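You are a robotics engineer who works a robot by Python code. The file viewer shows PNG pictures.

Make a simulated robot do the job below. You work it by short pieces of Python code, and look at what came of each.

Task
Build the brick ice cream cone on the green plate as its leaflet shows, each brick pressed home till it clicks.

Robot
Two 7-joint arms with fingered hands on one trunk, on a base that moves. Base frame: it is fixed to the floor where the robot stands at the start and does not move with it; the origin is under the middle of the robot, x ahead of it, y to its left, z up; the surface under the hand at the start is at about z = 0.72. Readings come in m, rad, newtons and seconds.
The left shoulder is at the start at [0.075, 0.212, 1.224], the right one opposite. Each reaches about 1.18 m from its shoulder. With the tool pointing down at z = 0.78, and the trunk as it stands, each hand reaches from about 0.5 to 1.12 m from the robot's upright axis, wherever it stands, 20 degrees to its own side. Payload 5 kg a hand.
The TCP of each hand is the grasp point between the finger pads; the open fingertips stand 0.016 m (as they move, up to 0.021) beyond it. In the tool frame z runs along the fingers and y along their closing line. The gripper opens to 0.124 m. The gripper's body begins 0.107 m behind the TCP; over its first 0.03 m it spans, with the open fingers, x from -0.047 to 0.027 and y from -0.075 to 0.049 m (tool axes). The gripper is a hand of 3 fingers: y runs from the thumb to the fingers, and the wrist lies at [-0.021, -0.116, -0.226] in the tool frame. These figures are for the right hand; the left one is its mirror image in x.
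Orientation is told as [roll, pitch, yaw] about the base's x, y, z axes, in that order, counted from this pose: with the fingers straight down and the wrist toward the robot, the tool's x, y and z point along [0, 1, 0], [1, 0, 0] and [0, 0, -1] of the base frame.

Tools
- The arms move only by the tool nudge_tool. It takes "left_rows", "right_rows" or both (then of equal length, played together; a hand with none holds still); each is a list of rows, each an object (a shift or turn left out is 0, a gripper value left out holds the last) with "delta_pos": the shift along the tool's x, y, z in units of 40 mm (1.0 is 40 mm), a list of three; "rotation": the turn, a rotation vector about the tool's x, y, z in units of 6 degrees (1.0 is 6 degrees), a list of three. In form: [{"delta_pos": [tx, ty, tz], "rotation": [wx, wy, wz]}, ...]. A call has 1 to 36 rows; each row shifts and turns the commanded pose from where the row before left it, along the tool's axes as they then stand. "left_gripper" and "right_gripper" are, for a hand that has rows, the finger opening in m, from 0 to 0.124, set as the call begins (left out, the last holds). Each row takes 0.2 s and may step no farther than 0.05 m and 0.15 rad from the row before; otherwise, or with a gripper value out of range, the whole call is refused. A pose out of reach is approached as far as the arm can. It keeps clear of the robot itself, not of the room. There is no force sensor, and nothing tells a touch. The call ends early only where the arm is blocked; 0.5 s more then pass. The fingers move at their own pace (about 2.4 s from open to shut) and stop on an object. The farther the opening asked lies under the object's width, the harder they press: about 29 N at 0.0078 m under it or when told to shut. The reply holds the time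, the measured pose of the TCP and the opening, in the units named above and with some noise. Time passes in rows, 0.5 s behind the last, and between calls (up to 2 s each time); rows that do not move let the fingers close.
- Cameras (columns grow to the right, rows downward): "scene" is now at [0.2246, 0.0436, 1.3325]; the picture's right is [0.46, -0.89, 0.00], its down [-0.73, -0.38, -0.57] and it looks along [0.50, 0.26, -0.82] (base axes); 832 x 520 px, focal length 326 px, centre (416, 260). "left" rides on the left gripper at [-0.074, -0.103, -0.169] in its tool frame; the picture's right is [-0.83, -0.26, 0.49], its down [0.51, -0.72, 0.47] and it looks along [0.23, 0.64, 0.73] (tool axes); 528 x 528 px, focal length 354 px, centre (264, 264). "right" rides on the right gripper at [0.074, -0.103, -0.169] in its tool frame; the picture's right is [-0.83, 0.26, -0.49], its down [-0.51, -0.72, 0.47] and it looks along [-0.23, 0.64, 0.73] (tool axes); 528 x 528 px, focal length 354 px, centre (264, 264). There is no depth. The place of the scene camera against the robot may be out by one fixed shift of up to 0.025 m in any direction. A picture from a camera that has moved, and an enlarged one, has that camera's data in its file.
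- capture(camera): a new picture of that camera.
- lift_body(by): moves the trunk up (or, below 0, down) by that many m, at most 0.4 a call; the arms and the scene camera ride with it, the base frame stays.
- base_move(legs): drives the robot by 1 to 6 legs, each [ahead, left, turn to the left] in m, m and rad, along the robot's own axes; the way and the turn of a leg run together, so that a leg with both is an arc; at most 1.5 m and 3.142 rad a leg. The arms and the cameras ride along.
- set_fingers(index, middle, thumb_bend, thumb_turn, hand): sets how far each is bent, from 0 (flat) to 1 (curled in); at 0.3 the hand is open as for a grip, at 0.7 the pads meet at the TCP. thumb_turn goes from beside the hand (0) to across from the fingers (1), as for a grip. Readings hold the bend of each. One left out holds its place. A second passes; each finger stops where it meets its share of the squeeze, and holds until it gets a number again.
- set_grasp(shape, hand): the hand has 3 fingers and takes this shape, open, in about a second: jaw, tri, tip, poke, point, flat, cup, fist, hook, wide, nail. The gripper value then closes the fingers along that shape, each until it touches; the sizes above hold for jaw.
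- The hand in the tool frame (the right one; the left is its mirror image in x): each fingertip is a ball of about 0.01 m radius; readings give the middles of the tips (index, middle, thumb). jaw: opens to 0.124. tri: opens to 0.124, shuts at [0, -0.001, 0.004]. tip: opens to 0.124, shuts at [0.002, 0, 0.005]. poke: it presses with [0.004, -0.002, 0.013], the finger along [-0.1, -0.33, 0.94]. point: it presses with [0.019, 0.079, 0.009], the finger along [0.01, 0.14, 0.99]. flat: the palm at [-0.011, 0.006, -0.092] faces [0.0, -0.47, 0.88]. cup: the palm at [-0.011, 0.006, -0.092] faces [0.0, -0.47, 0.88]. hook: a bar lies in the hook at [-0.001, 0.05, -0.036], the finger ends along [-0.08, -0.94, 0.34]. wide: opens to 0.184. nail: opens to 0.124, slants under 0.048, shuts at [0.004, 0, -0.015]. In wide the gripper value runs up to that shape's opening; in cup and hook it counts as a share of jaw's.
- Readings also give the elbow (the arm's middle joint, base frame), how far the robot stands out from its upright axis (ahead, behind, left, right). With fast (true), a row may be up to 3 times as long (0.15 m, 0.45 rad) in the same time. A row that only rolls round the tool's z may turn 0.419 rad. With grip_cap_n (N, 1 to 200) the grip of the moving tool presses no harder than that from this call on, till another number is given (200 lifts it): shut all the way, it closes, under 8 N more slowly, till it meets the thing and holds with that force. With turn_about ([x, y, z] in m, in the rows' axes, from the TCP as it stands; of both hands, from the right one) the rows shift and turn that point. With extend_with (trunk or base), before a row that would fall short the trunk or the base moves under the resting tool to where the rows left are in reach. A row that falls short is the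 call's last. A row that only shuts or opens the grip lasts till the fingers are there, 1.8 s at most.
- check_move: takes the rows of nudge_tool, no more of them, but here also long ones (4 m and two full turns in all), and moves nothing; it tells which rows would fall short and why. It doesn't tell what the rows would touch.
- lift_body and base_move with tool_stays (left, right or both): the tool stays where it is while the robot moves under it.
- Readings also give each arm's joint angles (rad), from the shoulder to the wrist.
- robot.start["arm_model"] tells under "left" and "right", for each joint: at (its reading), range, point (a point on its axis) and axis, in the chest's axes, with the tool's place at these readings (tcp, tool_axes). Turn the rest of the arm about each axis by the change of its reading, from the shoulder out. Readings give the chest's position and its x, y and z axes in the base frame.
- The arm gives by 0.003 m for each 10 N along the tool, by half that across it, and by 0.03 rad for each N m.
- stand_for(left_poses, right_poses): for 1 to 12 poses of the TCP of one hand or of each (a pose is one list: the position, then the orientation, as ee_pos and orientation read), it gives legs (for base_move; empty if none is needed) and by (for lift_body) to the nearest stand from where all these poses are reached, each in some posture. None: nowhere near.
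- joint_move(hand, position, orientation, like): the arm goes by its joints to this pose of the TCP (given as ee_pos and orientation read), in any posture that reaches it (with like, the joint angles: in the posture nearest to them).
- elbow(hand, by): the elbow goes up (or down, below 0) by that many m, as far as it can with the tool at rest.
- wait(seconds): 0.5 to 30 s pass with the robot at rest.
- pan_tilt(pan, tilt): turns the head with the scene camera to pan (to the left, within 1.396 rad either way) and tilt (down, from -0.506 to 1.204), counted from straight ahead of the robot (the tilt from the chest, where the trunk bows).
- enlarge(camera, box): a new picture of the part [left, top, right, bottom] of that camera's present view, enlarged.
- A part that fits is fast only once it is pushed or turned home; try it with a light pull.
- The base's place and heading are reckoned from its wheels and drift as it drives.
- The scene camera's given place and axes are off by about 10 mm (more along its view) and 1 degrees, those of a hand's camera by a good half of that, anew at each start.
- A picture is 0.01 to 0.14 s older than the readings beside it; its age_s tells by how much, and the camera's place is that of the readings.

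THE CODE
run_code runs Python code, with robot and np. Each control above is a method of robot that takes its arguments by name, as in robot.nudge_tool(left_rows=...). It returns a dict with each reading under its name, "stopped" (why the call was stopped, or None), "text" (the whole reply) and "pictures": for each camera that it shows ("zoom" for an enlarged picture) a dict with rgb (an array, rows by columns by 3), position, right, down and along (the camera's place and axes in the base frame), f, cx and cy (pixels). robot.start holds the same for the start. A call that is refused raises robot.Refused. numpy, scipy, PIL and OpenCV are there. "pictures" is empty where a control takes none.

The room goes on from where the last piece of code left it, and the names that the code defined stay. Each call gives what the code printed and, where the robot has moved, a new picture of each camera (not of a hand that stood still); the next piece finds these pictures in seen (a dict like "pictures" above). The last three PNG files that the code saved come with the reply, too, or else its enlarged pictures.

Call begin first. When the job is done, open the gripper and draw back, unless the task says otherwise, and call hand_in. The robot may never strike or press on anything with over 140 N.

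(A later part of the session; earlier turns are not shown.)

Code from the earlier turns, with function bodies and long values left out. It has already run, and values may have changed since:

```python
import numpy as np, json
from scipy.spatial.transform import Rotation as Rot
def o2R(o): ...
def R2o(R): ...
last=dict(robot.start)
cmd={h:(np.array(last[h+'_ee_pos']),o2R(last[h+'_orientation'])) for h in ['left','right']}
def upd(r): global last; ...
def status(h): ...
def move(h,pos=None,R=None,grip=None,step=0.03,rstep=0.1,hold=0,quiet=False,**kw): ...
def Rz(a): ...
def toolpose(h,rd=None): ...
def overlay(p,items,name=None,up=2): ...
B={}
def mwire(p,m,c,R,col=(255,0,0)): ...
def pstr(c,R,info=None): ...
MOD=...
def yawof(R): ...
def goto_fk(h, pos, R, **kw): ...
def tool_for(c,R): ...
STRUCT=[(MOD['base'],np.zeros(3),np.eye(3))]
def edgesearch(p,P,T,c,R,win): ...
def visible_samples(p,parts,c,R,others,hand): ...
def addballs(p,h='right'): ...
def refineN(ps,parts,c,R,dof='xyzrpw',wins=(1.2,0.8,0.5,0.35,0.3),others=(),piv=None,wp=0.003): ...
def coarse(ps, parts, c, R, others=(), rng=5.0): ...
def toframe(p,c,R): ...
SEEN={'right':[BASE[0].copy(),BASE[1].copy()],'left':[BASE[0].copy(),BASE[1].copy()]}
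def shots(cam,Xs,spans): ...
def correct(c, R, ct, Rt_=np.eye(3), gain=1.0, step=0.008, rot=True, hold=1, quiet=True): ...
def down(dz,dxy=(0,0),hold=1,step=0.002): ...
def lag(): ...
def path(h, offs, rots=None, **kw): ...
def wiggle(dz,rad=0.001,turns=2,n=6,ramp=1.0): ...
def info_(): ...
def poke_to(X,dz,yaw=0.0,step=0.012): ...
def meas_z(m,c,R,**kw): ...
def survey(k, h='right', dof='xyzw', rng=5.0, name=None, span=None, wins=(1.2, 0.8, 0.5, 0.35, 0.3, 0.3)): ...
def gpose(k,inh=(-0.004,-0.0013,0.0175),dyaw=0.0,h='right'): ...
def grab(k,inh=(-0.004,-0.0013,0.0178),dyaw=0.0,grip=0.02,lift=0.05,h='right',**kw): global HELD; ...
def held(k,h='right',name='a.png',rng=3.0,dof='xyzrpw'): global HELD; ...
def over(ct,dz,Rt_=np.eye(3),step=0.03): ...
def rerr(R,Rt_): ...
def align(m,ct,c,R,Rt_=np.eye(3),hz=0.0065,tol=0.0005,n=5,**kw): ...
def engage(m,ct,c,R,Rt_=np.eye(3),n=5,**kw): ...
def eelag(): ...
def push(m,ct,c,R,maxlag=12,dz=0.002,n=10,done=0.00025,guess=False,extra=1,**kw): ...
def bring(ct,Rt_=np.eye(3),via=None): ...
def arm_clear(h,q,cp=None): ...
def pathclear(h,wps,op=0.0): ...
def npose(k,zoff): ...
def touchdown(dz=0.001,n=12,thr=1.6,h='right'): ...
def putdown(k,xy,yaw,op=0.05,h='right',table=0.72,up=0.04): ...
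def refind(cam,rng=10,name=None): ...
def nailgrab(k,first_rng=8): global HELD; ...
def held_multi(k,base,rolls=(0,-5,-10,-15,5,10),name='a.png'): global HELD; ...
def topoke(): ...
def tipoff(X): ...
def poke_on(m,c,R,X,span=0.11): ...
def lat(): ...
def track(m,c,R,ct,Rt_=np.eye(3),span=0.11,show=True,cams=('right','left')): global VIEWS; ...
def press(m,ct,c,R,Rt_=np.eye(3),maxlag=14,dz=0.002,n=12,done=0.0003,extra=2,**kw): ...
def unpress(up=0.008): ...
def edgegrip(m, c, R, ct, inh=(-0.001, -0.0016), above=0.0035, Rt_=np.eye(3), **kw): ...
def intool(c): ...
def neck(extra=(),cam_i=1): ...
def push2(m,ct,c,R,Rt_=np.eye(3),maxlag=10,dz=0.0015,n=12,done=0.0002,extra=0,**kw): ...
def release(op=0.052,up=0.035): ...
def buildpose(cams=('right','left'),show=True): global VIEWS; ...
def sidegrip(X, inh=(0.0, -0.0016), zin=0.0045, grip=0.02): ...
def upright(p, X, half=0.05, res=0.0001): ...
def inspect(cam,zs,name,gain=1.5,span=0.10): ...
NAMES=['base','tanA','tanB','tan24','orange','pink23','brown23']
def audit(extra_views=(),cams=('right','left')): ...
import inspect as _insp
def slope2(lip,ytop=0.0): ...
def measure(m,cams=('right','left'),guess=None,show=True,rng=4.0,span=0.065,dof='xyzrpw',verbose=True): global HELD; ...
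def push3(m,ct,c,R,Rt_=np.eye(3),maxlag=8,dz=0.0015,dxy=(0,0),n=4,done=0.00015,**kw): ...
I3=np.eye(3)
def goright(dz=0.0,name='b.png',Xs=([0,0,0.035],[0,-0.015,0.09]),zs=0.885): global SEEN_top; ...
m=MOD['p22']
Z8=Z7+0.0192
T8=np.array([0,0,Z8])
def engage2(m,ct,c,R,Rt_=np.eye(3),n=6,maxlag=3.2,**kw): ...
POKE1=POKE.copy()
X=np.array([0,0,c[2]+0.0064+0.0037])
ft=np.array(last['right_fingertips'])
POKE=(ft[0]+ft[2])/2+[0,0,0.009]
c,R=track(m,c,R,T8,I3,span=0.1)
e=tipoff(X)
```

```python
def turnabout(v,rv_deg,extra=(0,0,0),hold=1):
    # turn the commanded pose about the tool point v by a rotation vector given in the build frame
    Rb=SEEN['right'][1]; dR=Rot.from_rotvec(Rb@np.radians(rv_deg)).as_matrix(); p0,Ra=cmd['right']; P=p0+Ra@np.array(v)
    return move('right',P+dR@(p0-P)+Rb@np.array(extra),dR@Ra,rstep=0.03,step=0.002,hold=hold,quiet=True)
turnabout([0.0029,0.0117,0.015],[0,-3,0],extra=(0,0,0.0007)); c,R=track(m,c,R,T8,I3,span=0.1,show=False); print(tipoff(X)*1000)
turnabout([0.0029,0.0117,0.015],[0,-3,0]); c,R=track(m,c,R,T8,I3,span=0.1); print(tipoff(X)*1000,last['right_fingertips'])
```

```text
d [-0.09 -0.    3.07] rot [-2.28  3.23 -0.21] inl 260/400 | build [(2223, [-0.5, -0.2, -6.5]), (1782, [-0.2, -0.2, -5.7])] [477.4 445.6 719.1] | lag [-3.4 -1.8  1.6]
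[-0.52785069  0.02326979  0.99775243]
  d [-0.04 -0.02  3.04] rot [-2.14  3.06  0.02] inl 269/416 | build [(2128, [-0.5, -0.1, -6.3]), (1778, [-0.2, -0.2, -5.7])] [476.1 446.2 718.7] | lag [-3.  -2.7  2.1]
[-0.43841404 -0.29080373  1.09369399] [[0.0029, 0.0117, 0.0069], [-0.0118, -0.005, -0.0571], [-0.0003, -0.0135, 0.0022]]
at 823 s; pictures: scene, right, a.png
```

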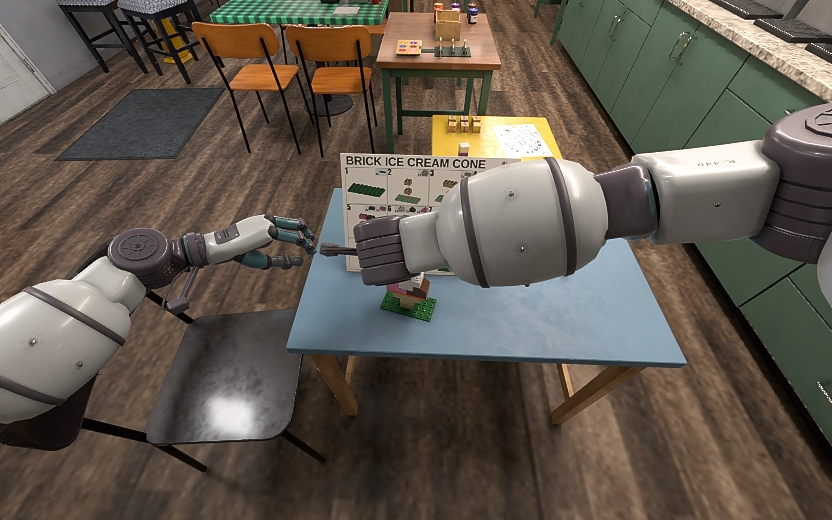

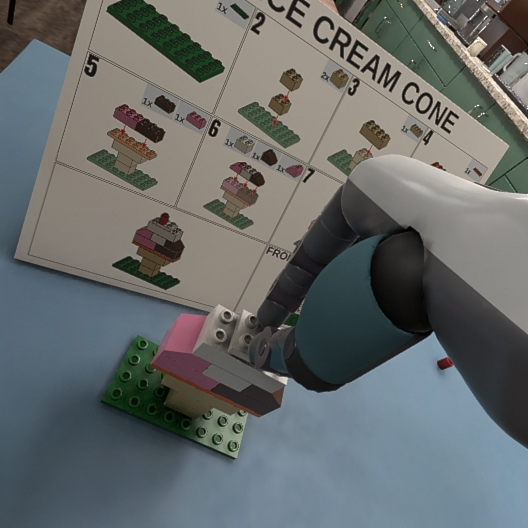

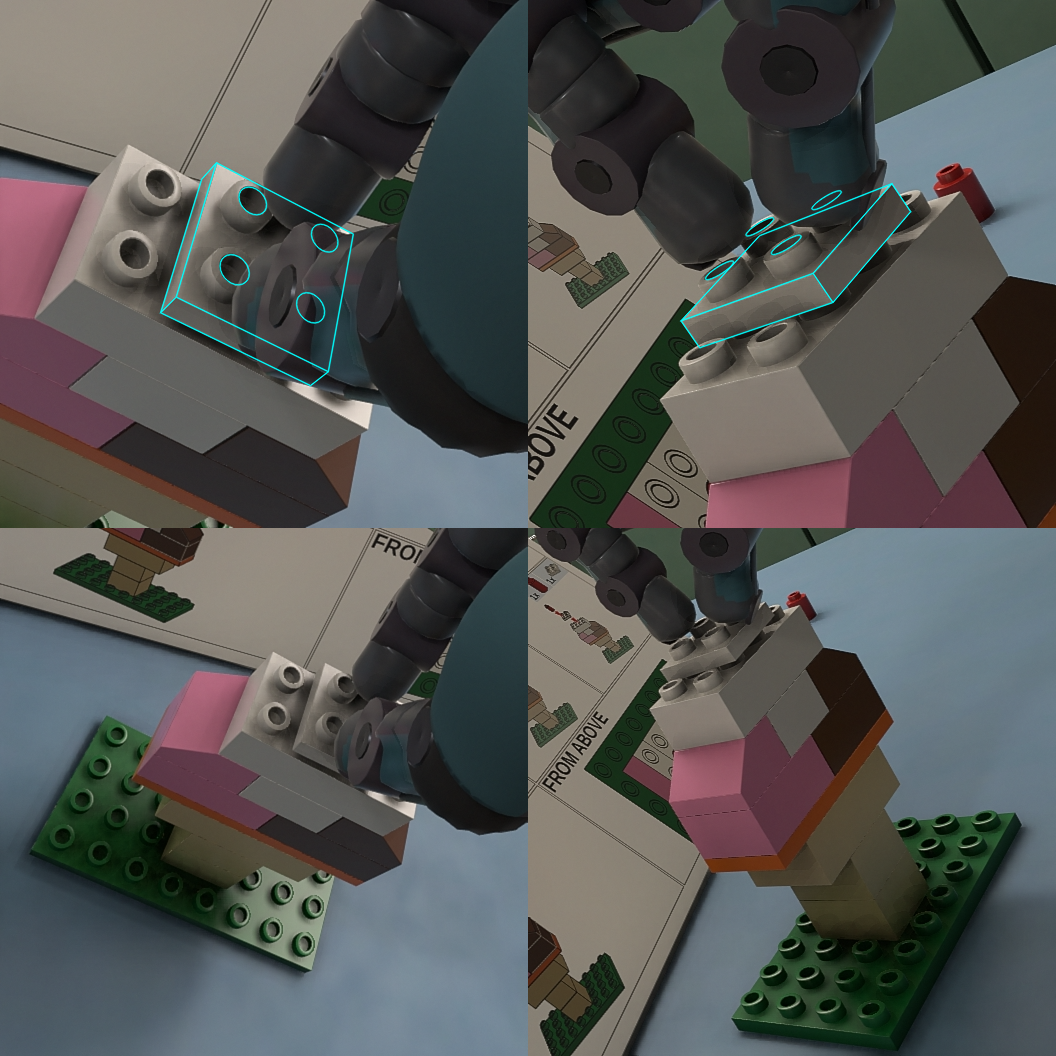

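```python
down(0.0005,(0,-0.001)); c,R=push3(m,T8,c,R,I3,n=3,dz=0.001,maxlag=6,span=0.1); print(tipoff(X)*1000,last['right_fingertips'])
```

```text
d [-0.1   0.01  2.8 ] rot [-0.53  0.73 -0.11] inl 257/397 | build [(2126, [-0.3, -0.1, -6.4]), (1677, [-0.1, -0.2, -5.6])] [476.7 444.4 719. ] | lag [-1.7 -2.7  3.5]
     neck: tilt [ 0.19 -0.2 ] dz 0.54 inl 555 951
     in tool [ 2.  -1.1 24.4]
  d [-0.09  0.    2.66] rot [ 0.17 -0.32 -0.01] inl 268/399 | build [(2152, [-0.3, -0.1, -6.2]), (1689, [-0.1, -0.2, -5.6])] [475.8 445.7 719.2] | lag [-3.1 -2.6  2.5]
     neck: tilt [ 0.23 -0.2 ] dz 0.58 inl 577 947
     in tool [ 1.8 -0.8 23.7]
  d [0.   0.03 2.55] rot [ 0.36 -1.4  -0.04] inl 264/410 | build [(2073, [-0.3, 0.1, -6.4]), (1827, [-0.1, -0.1, -5.6])] [476.4 445.3 719.4] | lag [-3.1 -2.5  3.5]
     neck: tilt [0.19 0.  ] dz 0.56 inl 575 965
     in tool [ 1.9 -0.3 23.9]
[-1.38511288 -0.54660961 -1.10069326] [[0.0025, 0.0124, 0.0049], [-0.0121, -0.0054, -0.0634], [0.0001, -0.0118, 0.0029]]
at 826 s; pictures: scene, a.png
```

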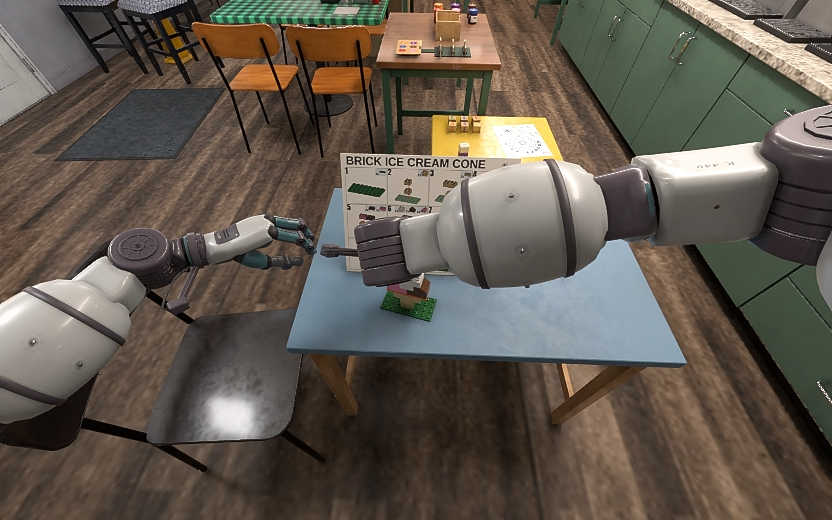

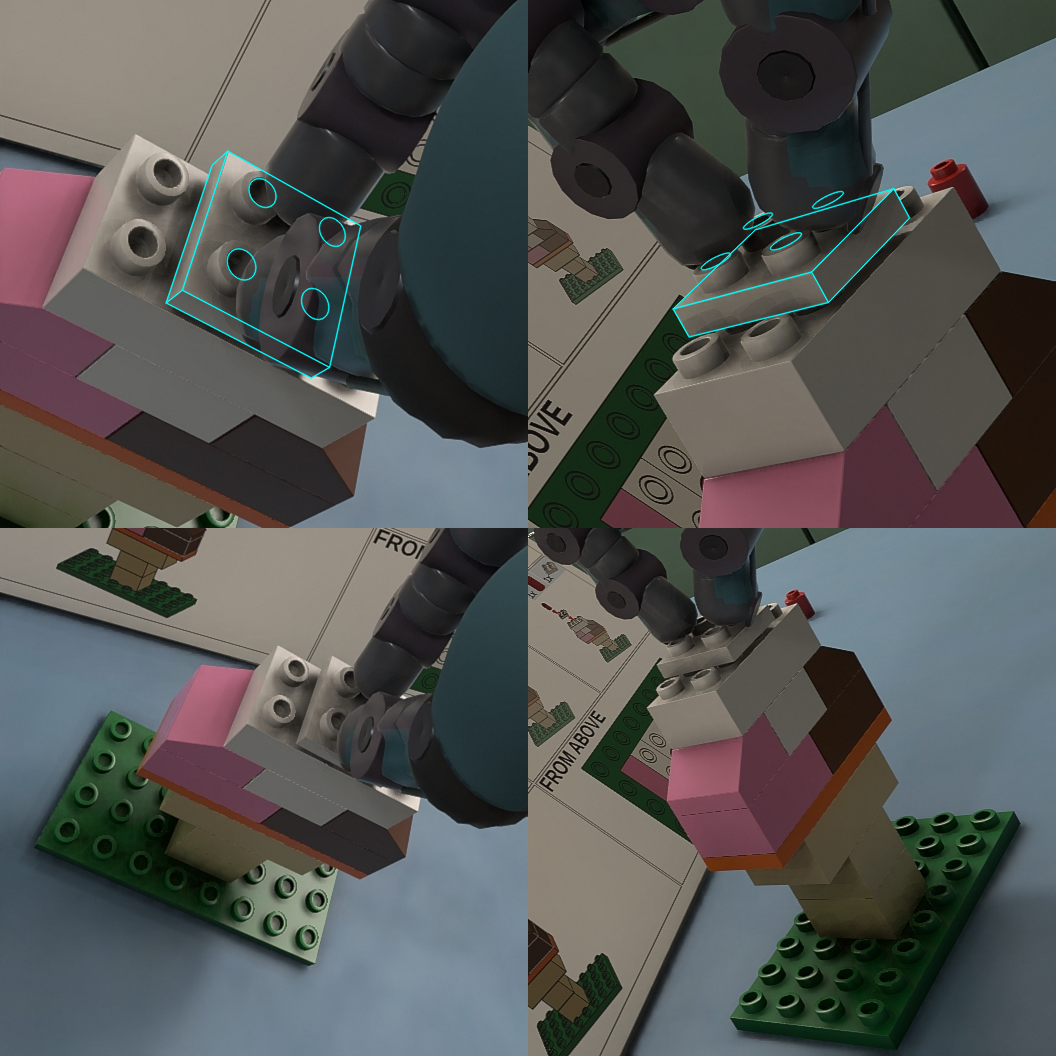

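```python
turnabout([0.0,-0.012,0.012],[0,2,0]); c,R=track(m,c,R,T8,I3,span=0.1,show=False)
c,R=push3(m,T8,c,R,I3,n=4,dz=0.001,maxlag=6.5,span=0.1); print(tipoff(X)*1000,last['right_fingertips'])
```

```text
d [0.   0.03 2.37] rot [ 0.37 -2.4  -0.01] inl 268/398 | build [(2221, [-0.4, -0.1, -6.3]), (1770, [-0.2, -0.2, -5.6])] [477.2 445.3 720.8] | lag [-4.1 -3.2  3. ]
  d [-0.06  0.    2.18] rot [-0.14 -2.02 -0.06] inl 250/395 | build [(2256, [-0.3, -0.2, -6.2]), (1725, [-0.1, -0.2, -5.6])] [477.7 445.4 721. ] | lag [-4.1 -2.7  4. ]
     neck: tilt [ 0.19 -0.16] dz 0.54 inl 571 940
     in tool [ 0.9 -0.6 23.6]
  d [-0.05 -0.02  1.16] rot [-1.3  -1.11  0.02] inl 236/387 | build [(2130, [-0.4, -0.2, -6.3]), (1702, [-0.1, -0.3, -5.6])] [477.6 444.2 719.8] | lag [-4.3 -1.1  5.4]
     neck: tilt [ 0.14 -0.25] dz 0.54 inl 573 980
     in tool [ 1.  -0.3 23.8]
  d [-0.08  0.01  0.12] rot [ 0.08 -0.61 -0.02] inl 220/375 | build [(2200, [-0.3, -0.1, -6.4]), (1677, [-0.1, -0.2, -5.5])] [477.  444.6 720.2] | lag [-3.7 -0.4  5.4]
     neck: tilt [ 0.18 -0.24] dz 0.63 inl 551 1034
     in tool [ 0.9 -0.1 23.8]
  d [-0.14  0.    0.1 ] rot [ 0.08 -0.41 -0.12] inl 224/375 | build [(2218, [-0.2, -0.2, -6.3]), (1688, [-0.1, -0.3, -5.6])] [477.8 445.2 720.8] | lag [-3.5 -0.4  6.1]
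     neck: tilt [ 0.2  -0.25] dz 0.55 inl 563 1024
     in tool [ 0.8 -0.3 23.6]
home
[-1.13454407  0.4384305  -3.80954806] [[0.0032, 0.011, 0.0055], [-0.0128, -0.0028, -0.0702], [-0.0004, -0.0102, 0.003]]
at 831 s; pictures: scene, a.png
```

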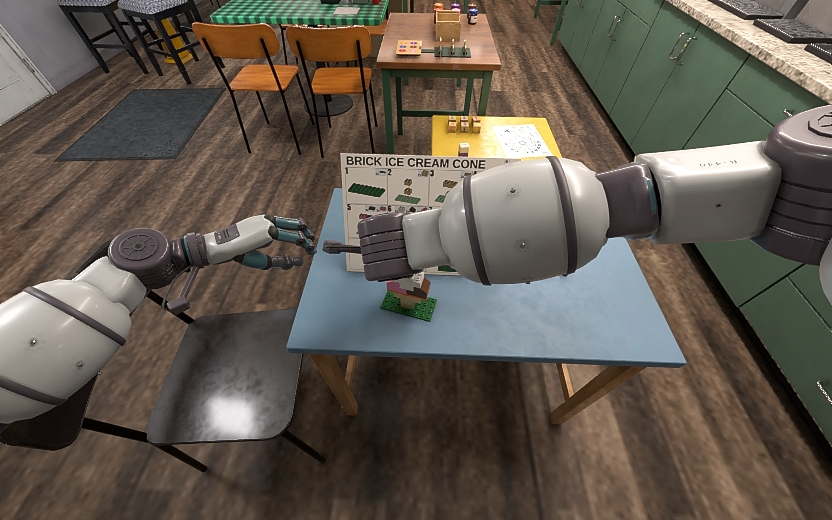

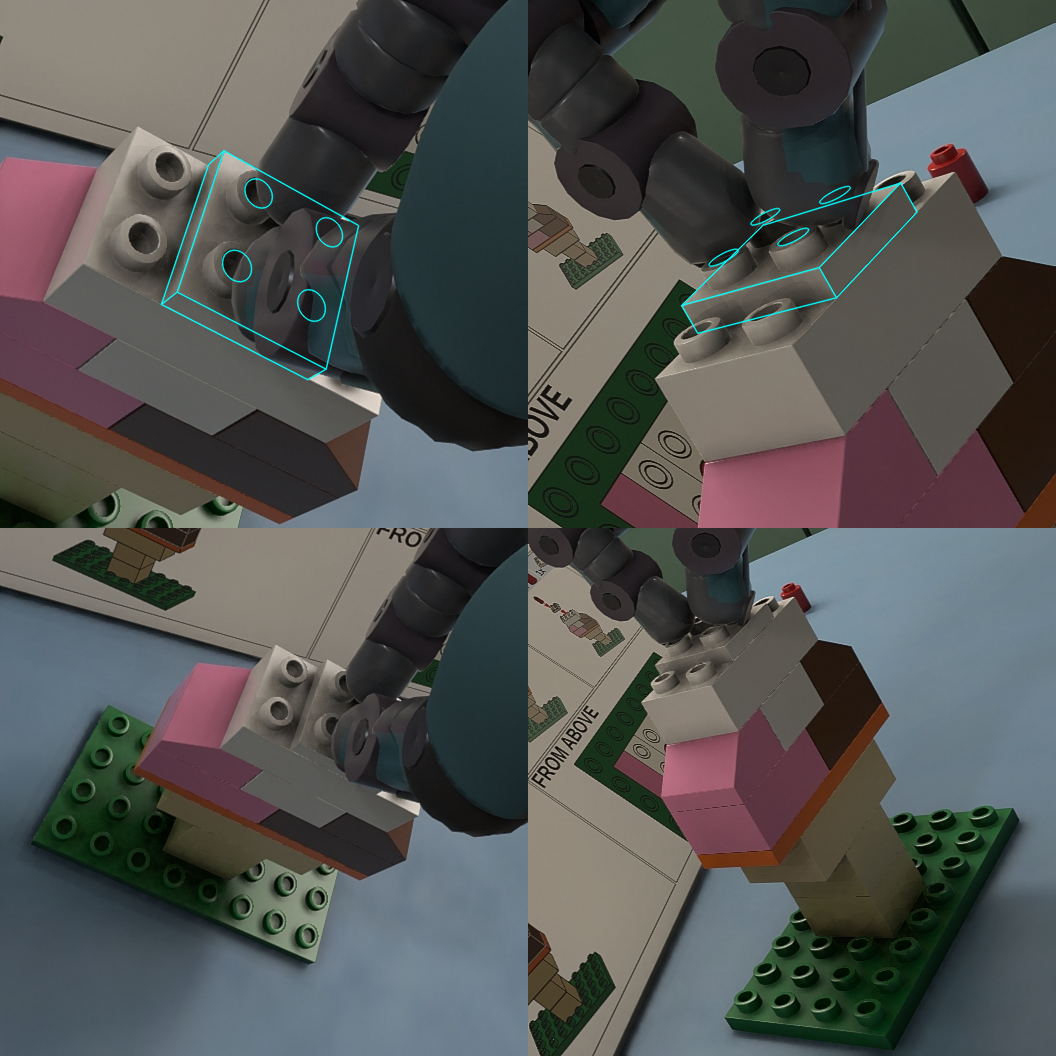

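```python
turnabout([0.0,-0.011,0.012],[0,1.5,0],extra=(0.0003,0,0)); c,R=track(m,c,R,T8,I3,span=0.1,show=False)
c,R=push3(m,T8,c,R,I3,n=3,dz=0.0009,maxlag=8,span=0.1,done=-1); print(tipoff(X)*1000,last['right_fingertips'])
unpress(0.008); down(-0.015,step=0.008); c,R=track(m,c,R,T8,I3,span=0.1)
```

```text
d [-0.05 -0.01 -0.02] rot [-0.03 -0.1  -0.04] inl 206/376 | build [(2271, [-0.3, -0.1, -6.4]), (1749, [-0.1, -0.2, -5.6])] [478.7 444.7 717.6] | lag [-2.5 -1.7  5.3]
  d [-0.11 -0.01 -0.01] rot [ 0.09 -0.04 -0.08] inl 234/380 | build [(2253, [-0.3, -0.1, -6.3]), (1704, [-0.1, -0.3, -5.6])] [477.1 444.7 716.5] | lag [-2.8 -1.4  6.2]
     neck: tilt [ 0.16 -0.24] dz 0.57 inl 573 1023
     in tool [ 0.8 -0.8 23.5]
  d [-0.05 -0.03 -0.05] rot [ 0.03 -0.14 -0.08] inl 216/372 | build [(2303, [-0.4, -0.1, -6.3]), (1746, [-0.1, -0.2, -5.5])] [477.2 444.7 716.8] | lag [-3.  -1.8  7.4]
     neck: tilt [ 0.13 -0.23] dz 0.58 inl 567 1045
     in tool [ 1.1 -0.6 23.8]
  d [-0.09 -0.02 -0.03] rot [ 0.11 -0.11 -0.03] inl 233/380 | build [(2299, [-0.3, -0.2, -6.3]), (1705, [-0.1, -0.3, -5.6])] [478.1 444.7 717.1] | lag [-3.  -1.4  8. ]
     neck: tilt [ 0.19 -0.23] dz 0.49 inl 605 1060
     in tool [ 0.7 -0.6 23.5]
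[-0.60779567  0.54523938 -4.00248237] [[0.0023, 0.011, 0.0044], [-0.0117, -0.0041, -0.0677], [-0.0004, -0.0105, 0.003]]
  d [ 0.3  -0.23 -0.25] rot [-0.32  1.22  1.69] inl 122/474 | build [(361, [-0.5, -0.1, -6.5]), (397, [-0.3, -0.1, -5.8])] [475.8 442.1 713.4] | lag [-3.4 -1.8  1.8]
at 837 s; pictures: scene, right, a.png
```

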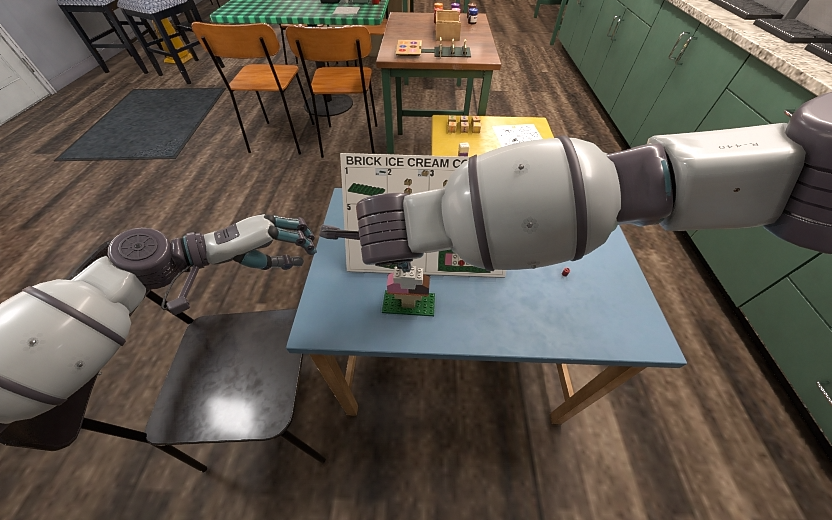

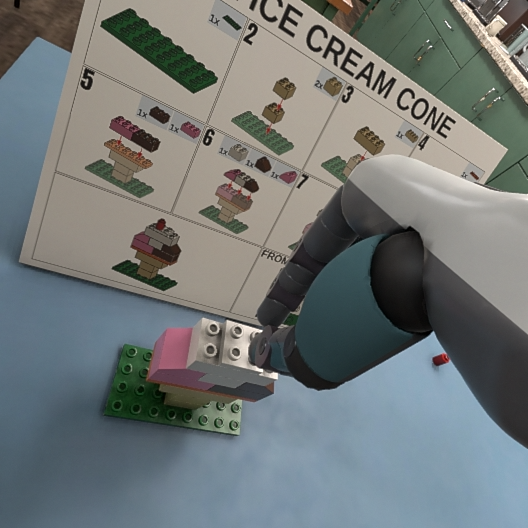

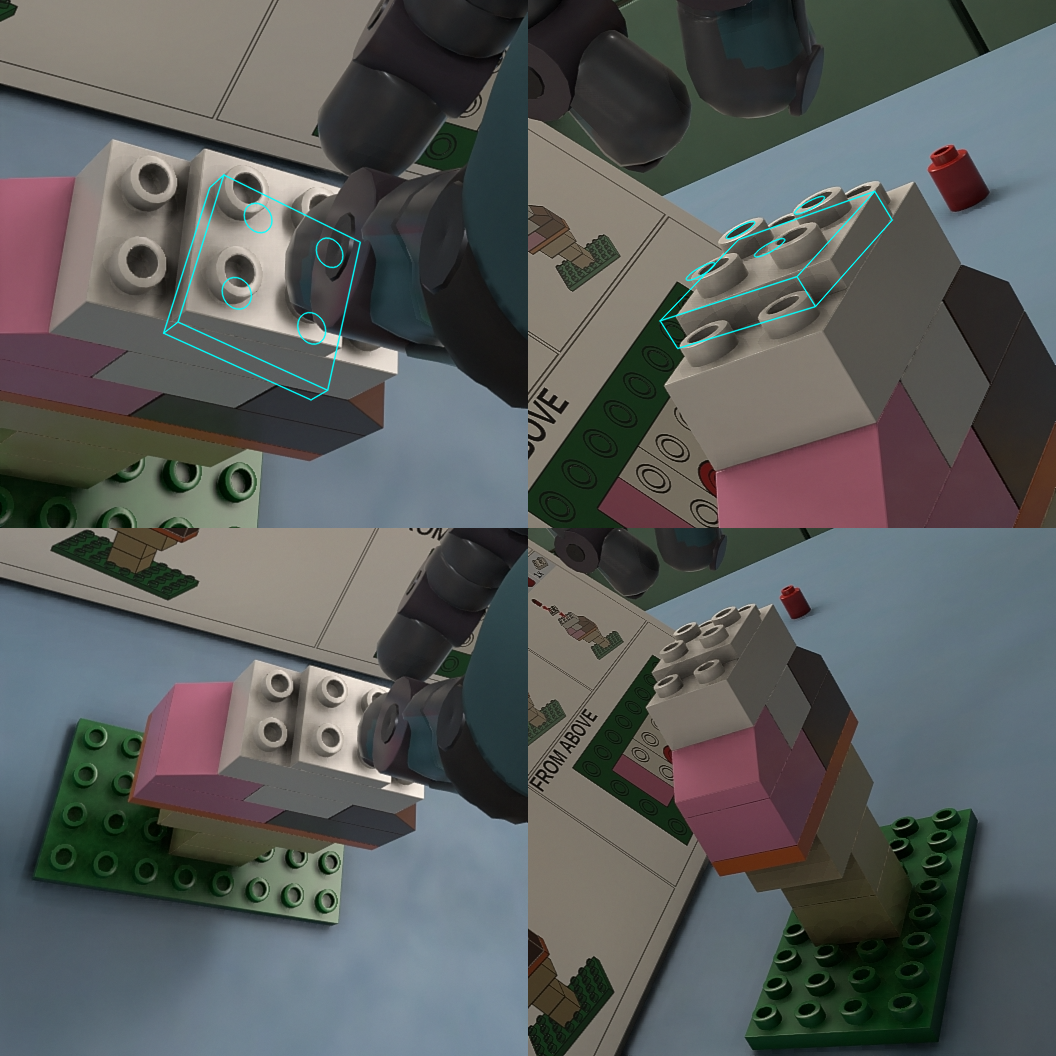

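```python
STRUCT.append((m,T8,I3)); NAMES.append('wplate')
def refind_yaw(cam,c0,yaws,name=None):
    top=STRUCT[-1][1][2]; ps=shots(cam,[c0+[0,0,top*0.6],c0+[0,0,top]],[max(0.17,top*1.2+0.08),0.11]); best=None
    for y in yaws:
        R0_=Rz(np.radians(y)); c1=coarse(ps,STRUCT,c0,R0_,(),10); o=refineN(ps,STRUCT,c1,R0_,wins=(2,1.4,1.0,0.7,0.5,0.35,0.3,0.3))
        if best is None or o[2]['inl']>best[2]['inl']: best=o
    c1,R1,info=best; SEEN[cam]=[c1,R1]; print(cam,pstr(c1,R1,info))
    if name: overlay(ps[0],[mwire(ps[0],m_,c1+R1@ci,R1@Ri) for m_,ci,Ri in STRUCT],name,up=1)
refind_yaw('right',np.array([0.481,0.445,0.7195]),[4,7,10,13],'a.png'); refind_yaw('left',np.array([0.480,0.445,0.723]),[4,7,10,13],'b.png')
_=audit(); inspect('left',[[0,0,0.035],[0,0.005,0.11]],'c.png',span=0.11,gain=1.6)
```

```text
right c [479.09 447.01 719.79] rpy [-0.29 -0.01  6.72] inl 2716/4541 rms 0.071 sd [0.03 0.02 0.06 0.   0.   0.  ]
left c [477.36 446.88 722.86] rpy [-0.21 -0.22  7.37] inl 1936/4407 rms 0.074 sd [0.04 0.05 0.02 0.   0.   0.01]
base     d [-0.02 -0.02 -0.02] rot [-0.14 -0.02 -0.08] inl 2570/3718
tanA     d [ 0.11 -0.13 -0.03] rot [-0.48 -0.4  -0.18] inl 768/1022
tanB     d [ 0.12 -0.15 -0.23] rot [ 0.69 -0.09 -0.3 ] inl 644/992
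tan24    d [-0.13  0.26  0.11] rot [0.19 0.15 0.06] inl 1377/1673
orange   d [-0.06  0.07  0.2 ] rot [0.08 0.03 0.05] inl 1895/2258
pink23   d [ 0.06 -0.05 -0.08] rot [ 0.01 -0.01  0.09] inl 1522/1758
brown23  d [0.   0.27 0.15] rot [-0.24 -0.27 -0.33] inl 818/1056
white22  d [ 0.01 -0.15 -0.1 ] rot [ 0.01  0.05 -0.16] inl 785/919
pinkS    d [ 0.09 -0.09 -0.19] rot [ 0.04 -0.11  0.31] inl 955/1718
brownS   d [ 0.12  0.23 -0.42] rot [ 0.31 -0.11  0.05] inl 441/569
white24  d [ 0.01 -0.01 -0.  ] rot [-0.06 -0.24 -0.13] inl 1649/2261
wplate   d [ 0.   -0.07 -0.02] rot [-0.22 -0.24 -0.18] inl 1301/1637
at 837 s; pictures: a.png, b.png, c.png
```

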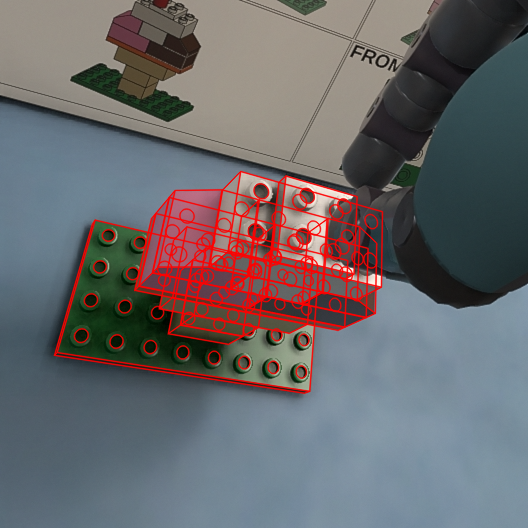

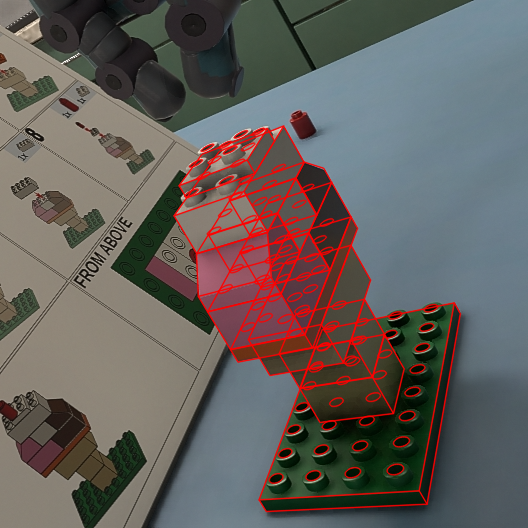

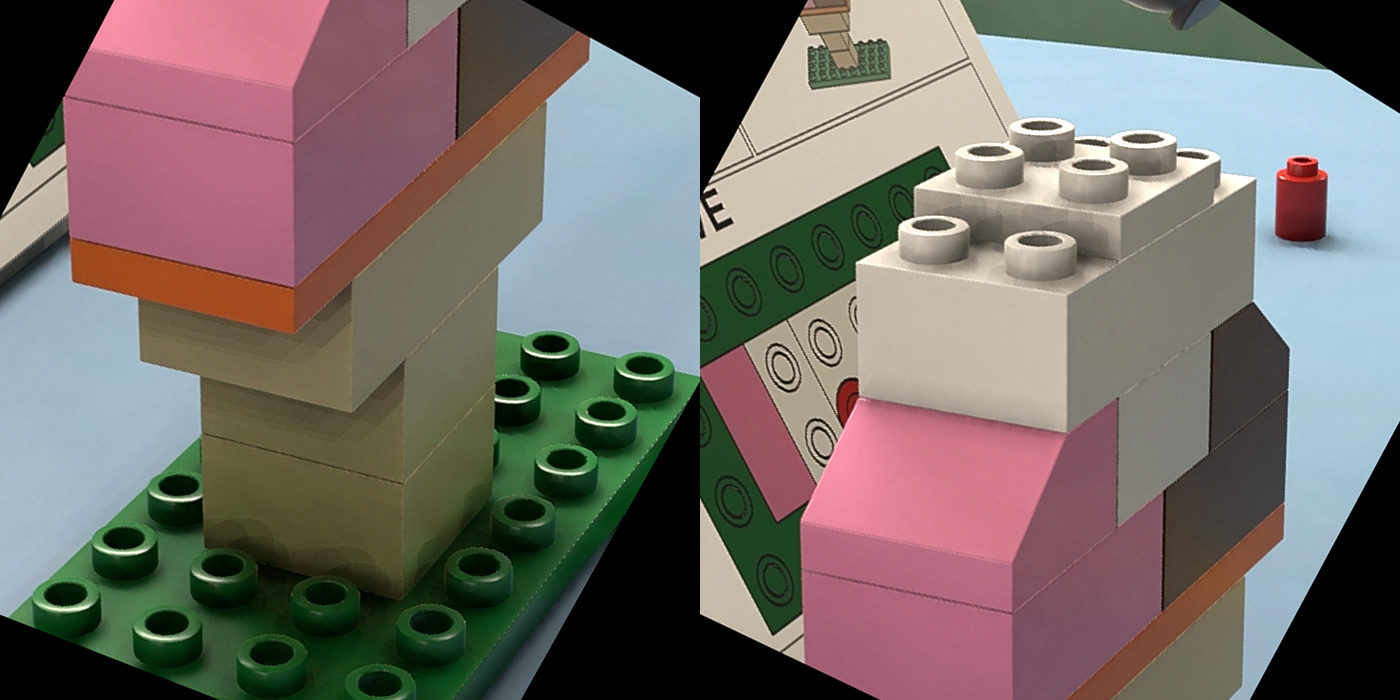

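```python
POKE=POKE1
Rt=o2R([0,0,np.radians(5)])
wps=[(np.r_[cmd['right'][0][:2],0.90],cmd['right'][1]),(np.array([0.49,0.20,0.90]),Rt),(np.array([0.55,0.06,0.86]),Rt),(np.array([0.651,0.058,0.80]),Rt),(np.array([0.651,0.058,0.74]),Rt)]
pathclear('right',wps,0.05)
for p_,R_ in wps[:4]: move('right',p_,R_,quiet=True)
upd(robot.set_grasp(shape='tri',hand='right'))
for g in (0.04,0.025,0.016,0.008):
    move('right',grip=g,hold=6,quiet=True); print(g,last['right_opening'],last['right_fingertips'])
move('right',grip=0.036,hold=4,quiet=True)
B['red']['pose']=(np.array([0.651,0.058,0.7195]),Rz(np.radians(5))); survey('red',dof='xyz',rng=8,name='a.png',span=0.06)
```

```text
[0.479 0.447 0.9  ] hand 0.127 arm 0.330 ikerr 0.00 mg 0.53
[0.49 0.2  0.9 ] hand 0.134 arm 0.336 ikerr 0.00 mg 0.40
[0.55 0.06 0.86] hand 0.136 arm 0.327 ikerr 0.00 mg 0.43
[0.651 0.058 0.8  ] hand 0.133 arm 0.235 ikerr 0.00 mg 0.43
[0.651 0.058 0.74 ] hand 0.120 arm 0.211 ikerr 0.00 mg 0.43
0.04 0.0413 [[0.0117, 0.0306, 0.0054], [-0.0119, 0.0295, 0.0051], [0.0004, -0.0315, 0.0027]]
0.025 0.0233 [[0.0123, 0.0224, 0.005], [-0.0129, 0.0219, 0.0051], [-0.0002, -0.024, 0.0051]]
0.016 0.0158 [[0.0113, 0.0165, 0.0035], [-0.012, 0.0184, 0.0052], [-0.0002, -0.0192, 0.0038]]
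0.008 0.0067 [[0.0113, 0.0133, 0.0047], [-0.0126, 0.0137, 0.0039], [0.0001, -0.0143, 0.0033]]
red c [651.66  58.   717.94] rpy [0. 0. 5.] inl 93/136 rms 0.074 sd [0.32 0.2  0.67]
at 856 s; pictures: scene, right, a.png
```

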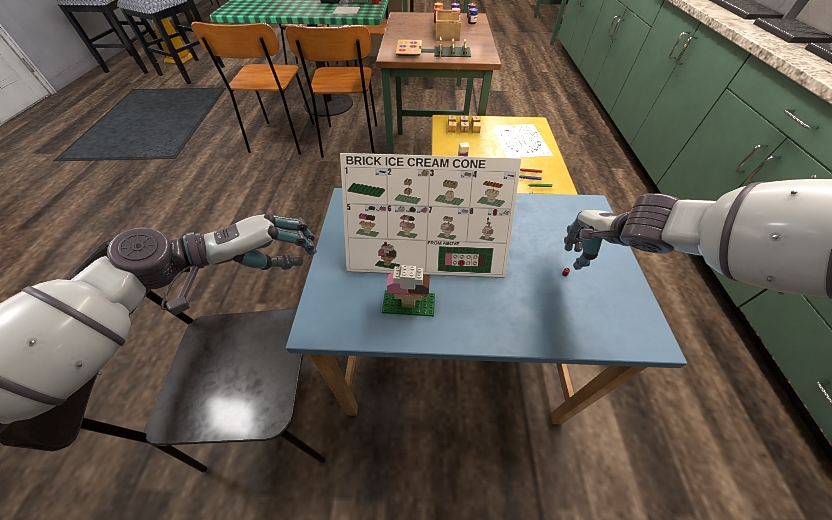

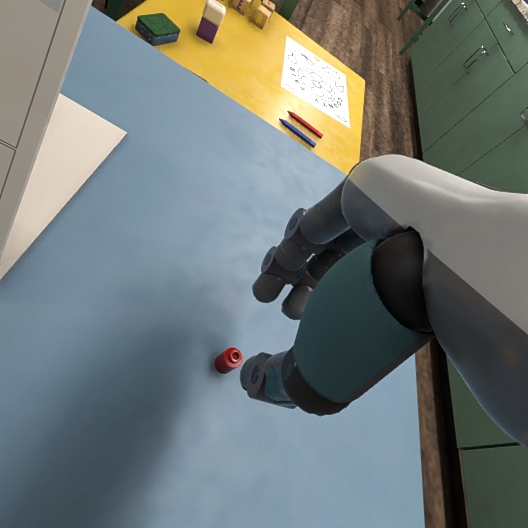

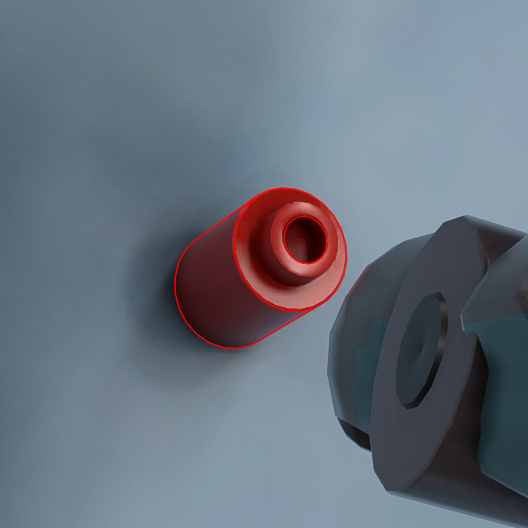

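```python
def survey_red(name=None,rng=4):
    c,R=survey('red',dof='xyz',rng=rng,name=name,span=0.055); p=B['red']['p']; d=c+[0,0,0.012]-p['position']; c2=c+d*((0.7197-c[2])/d[2])*0.5
    B['red']['pose']=(c2,R); pt,Rt=toolpose('right'); v=Rt.T@(c2-pt); print('    in tool',(v*1000).round(1)); return v
inh=(0.0,0.0025,0.0198)
move('right',grip=0.026,hold=2,quiet=True)
for dz,st in((0.03,0.015),(0.012,0.008),(0.004,0.004),(0,0.002)):
    pos,Rt=gpose('red',inh); goto_fk('right',pos+[0,0,dz],Rt,step=st,hold=1,quiet=True); v=survey_red('a.png')
for i in range(3):
    if np.abs(v-inh).max()<0.0007: break
    pt,Rt=toolpose('right'); move('right',cmd['right'][0]+Rt@(v-inh)*0.7,step=0.002,hold=1,quiet=True); v=survey_red('a.png')
print(last['right_fingertips'])
```

```text
red c [651.01  57.6  716.8 ] rpy [0. 0. 5.] inl 66/131 rms 0.063 sd [0.4  0.21 0.69]
    in tool [ 1.1  2.5 47.8]
red c [651.85  56.66 718.01] rpy [0. 0. 5.] inl 74/129 rms 0.072 sd [0.38 0.2  0.6 ]
    in tool [-0.6  3.8 33. ]
red c [650.97  58.49 718.73] rpy [0. 0. 5.] inl 76/129 rms 0.067 sd [0.31 0.17 0.49]
    in tool [ 0.   2.2 22.8]
red c [651.01  59.4  717.92] rpy [0. 0. 5.] inl 80/129 rms 0.073 sd [0.35 0.2  0.52]
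    in tool [-0.5  3.  20. ]
[[0.0118, 0.0228, 0.0045], [-0.012, 0.0217, 0.0044], [0.0001, -0.0248, 0.0033]]
at 862 s; pictures: scene, right, a.png
```

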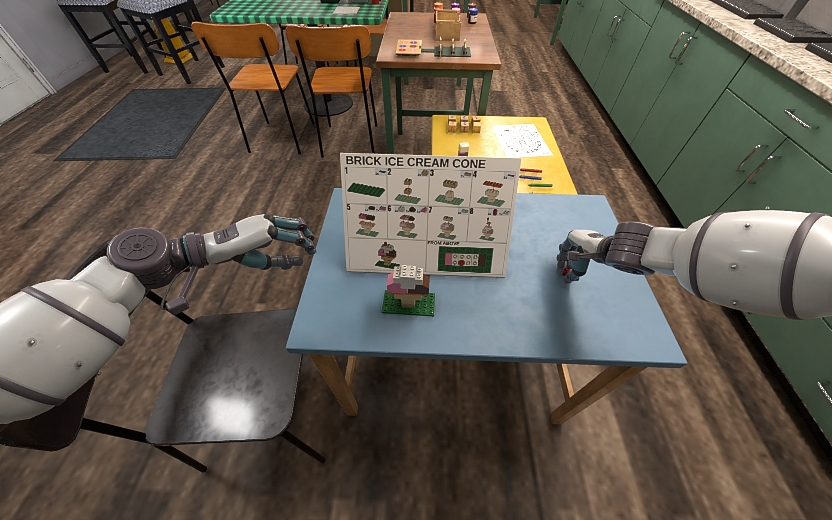

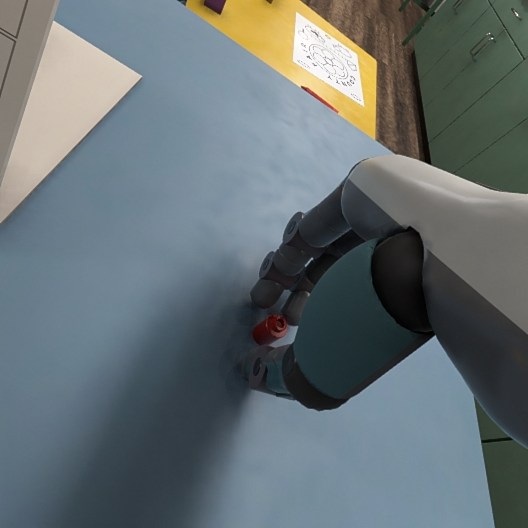

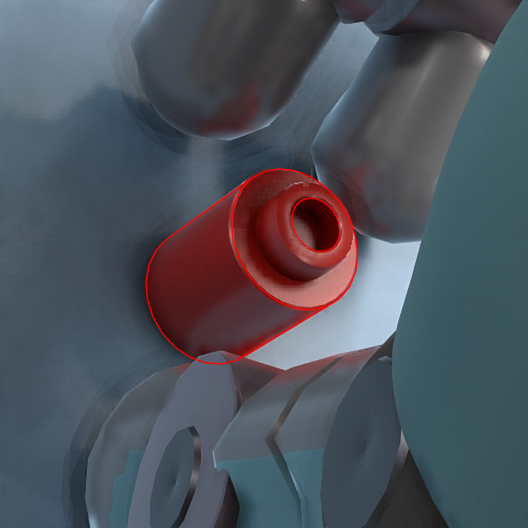

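```python
pt,Rt=toolpose('right'); move('right',cmd['right'][0]+Rt@np.array([0,0.0006,0]),grip=0.0145,hold=4,quiet=True); v=survey_red('b.png'); print(last['right_fingertips'])
move('right',grip=0.0,hold=8,grip_cap_n=7,quiet=True); print(last['right_fingertips'],last['right_opening'])
HELD=(v,Rt.T@B['red']['pose'][1]); held('red',dof='xyzrp',rng=3)
```

```text
red c [653.92  57.94 718.22] rpy [0. 0. 5.] inl 64/114 rms 0.058 sd [0.33 0.19 0.5 ]
    in tool [-0.5  3.8 21.4]
[[0.0116, 0.0167, 0.0046], [-0.0113, 0.0166, 0.0042], [-0.0004, -0.0183, 0.0025]]
[[0.0128, 0.0123, 0.0045], [-0.0115, 0.0107, 0.0055], [0.0, -0.0135, 0.0033]] 0.0043
in hand c [ 0.88  2.04 20.02] rpy [-1.46  0.93  0.12] inl 49/96 rms 0.051 sd [0.55 0.31 0.81 0.09 0.13]
at 866 s; pictures: scene, right, b.png, a.png
```

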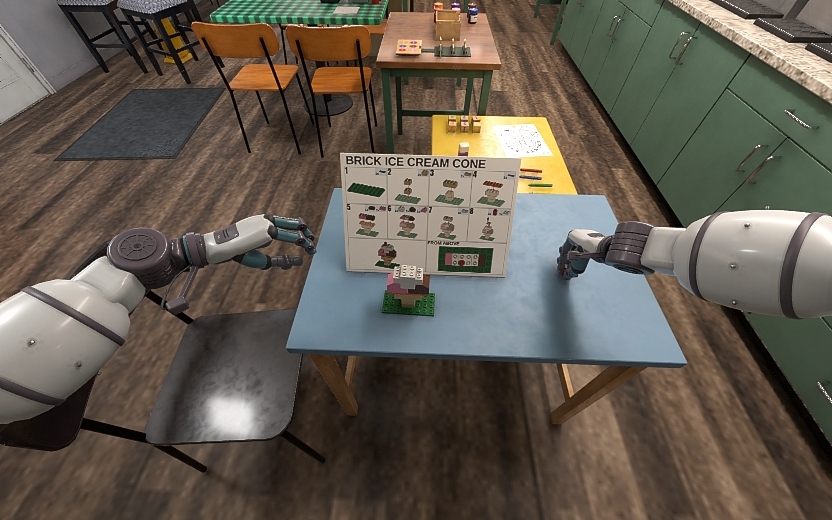

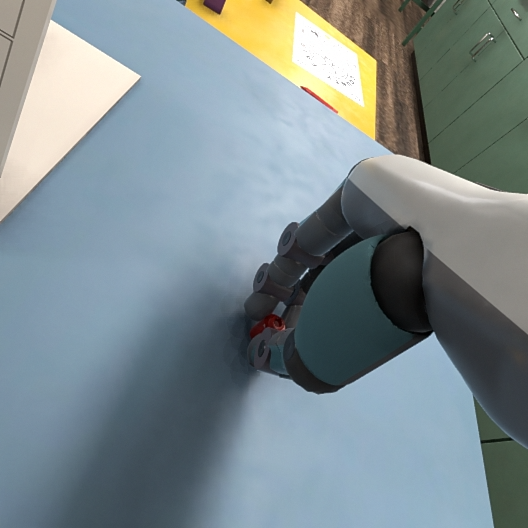

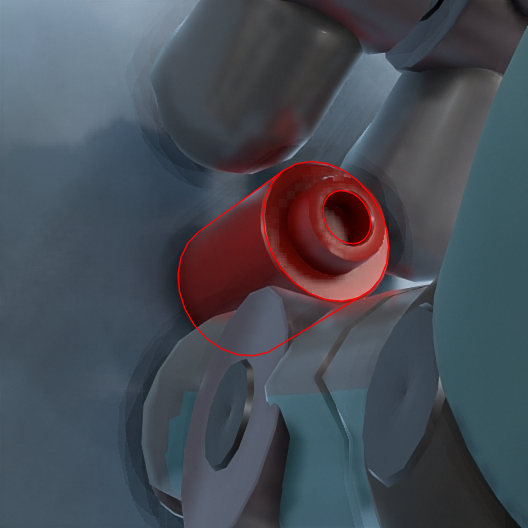

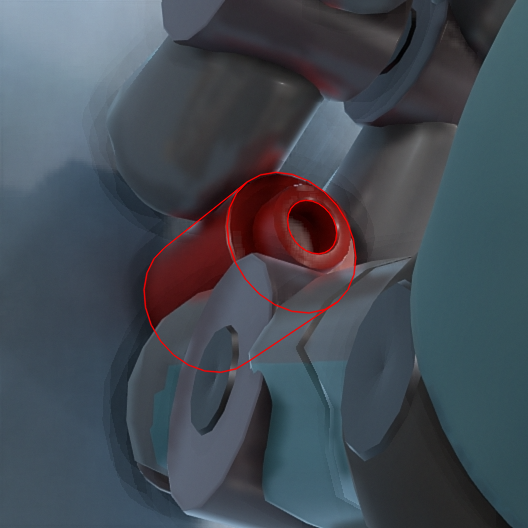

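```python
move('right',cmd['right'][0]+[0,0,0.012],step=0.004,hold=1,quiet=True); held('red',dof='xyzrp',rng=2,name='b.png'); print(last['right_fingertips'])
move('right',cmd['right'][0]+[0,0,0.03],step=0.008,hold=2,quiet=True); held('red',dof='xyzrp',rng=2); print(last['right_fingertips'])
```

```text
in hand c [ 0.04  3.24 22.38] rpy [-0.28  1.98  0.15] inl 41/87 rms 0.054 sd [0.48 0.27 0.69 0.11 0.14]
[[0.0128, 0.0123, 0.0045], [-0.0115, 0.0107, 0.0055], [0.0, -0.0135, 0.0033]]
in hand c [ 0.28  3.31 22.03] rpy [-0.07  0.93  0.16] inl 50/88 rms 0.050 sd [0.48 0.28 0.69 0.11 0.11]
[[0.0128, 0.0123, 0.0045], [-0.0115, 0.0107, 0.0055], [0.0, -0.0135, 0.0033]]
at 869 s; pictures: scene, right, b.png, a.png
```

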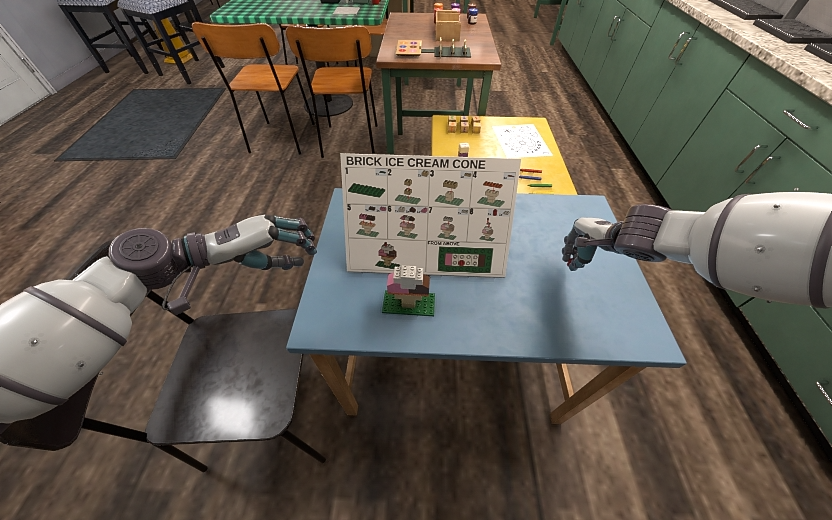

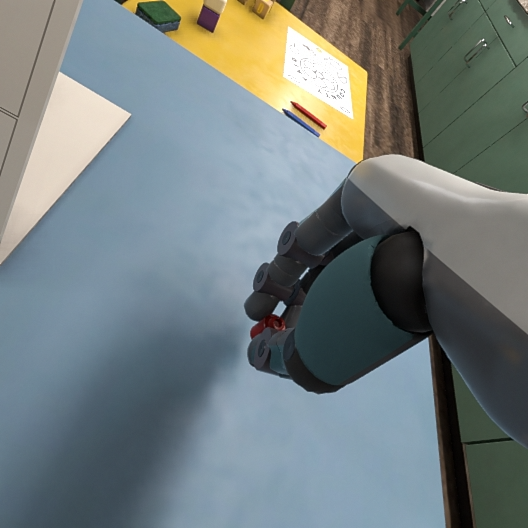

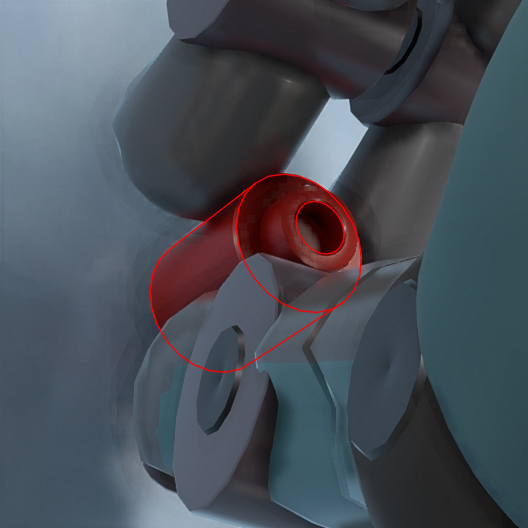

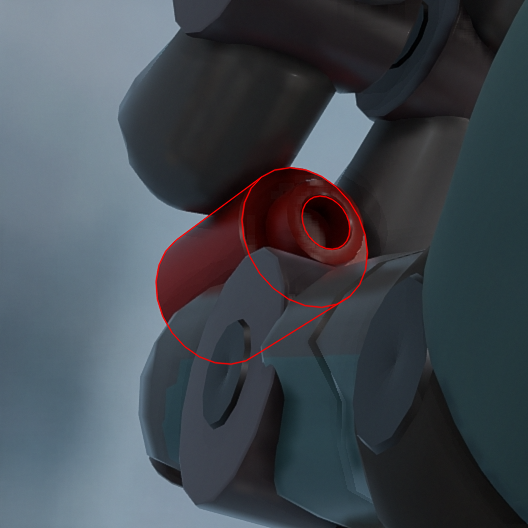

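```python
m=MOD['r']; Z9=Z8+0.0064; T9=np.array([-0.008,0.008,Z9]); HELD=(np.array([0.0006,0.0024,0.0207]),HELD[1])
pos,Rt=over(T9,0.018); print(pos,np.degrees(R2o(Rt)))
wps=[(np.array([0.60,0.06,0.84]),Rt),(np.array([0.49,0.15,0.89]),Rt),(np.array([0.48,0.33,0.905]),Rt),(np.r_[pos[:2],0.905],Rt),(pos,Rt)]
pathclear('right',wps,0.02)
for p_,R_ in wps[:4]: move('right',p_,R_,quiet=True,step=0.02)
goto_fk('right',pos,Rt,step=0.006,hold=1)
c,R=measure(m,rng=6,span=0.05,dof='xyzrp')
```

```text
[0.46740815 0.45388784 0.89305954] [-0.19940084 -0.94514982  6.50707671]
[0.6  0.06 0.84] hand 0.132 arm 0.238 ikerr 0.00 mg 0.45
[0.49 0.15 0.89] hand 0.133 arm 0.296 ikerr 0.00 mg 0.39
[0.48  0.33  0.905] hand 0.155 arm 0.346 ikerr 0.00 mg 0.39
[0.467 0.454 0.905] hand 0.151 arm 0.341 ikerr 0.00 mg 0.46
[0.467 0.454 0.893] hand 0.145 arm 0.335 ikerr 0.00 mg 0.56
right t=878.0 pos [0.4681 0.4546 0.8932] ori(deg) [-0.52 -0.86  6.25] open 0.0055 | err mm [-4.1 -1.9  0.7] deg [-0.02  0.18  0.09] stopped None
  right build c [479.91 446.71 719.42] rpy [-0.2  -0.19  6.73] inl 1482/2985 rms 0.068 sd [0.04 0.02 0.07 0.   0.   0.01]
  left build c [477.92 446.68 722.68] rpy [-0.1  -0.29  7.4 ] inl 1426/3628 rms 0.074 sd [0.04 0.06 0.03 0.01 0.01 0.01]
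  piece [ -8.42  10.54 154.45] rpy [-0.98  1.74 -0.26] inl 99/185
  in hand c [ 1.17  1.76 19.73] rpy [-0.77  2.49  0.16]
at 878 s; pictures: scene, right, a.png
```

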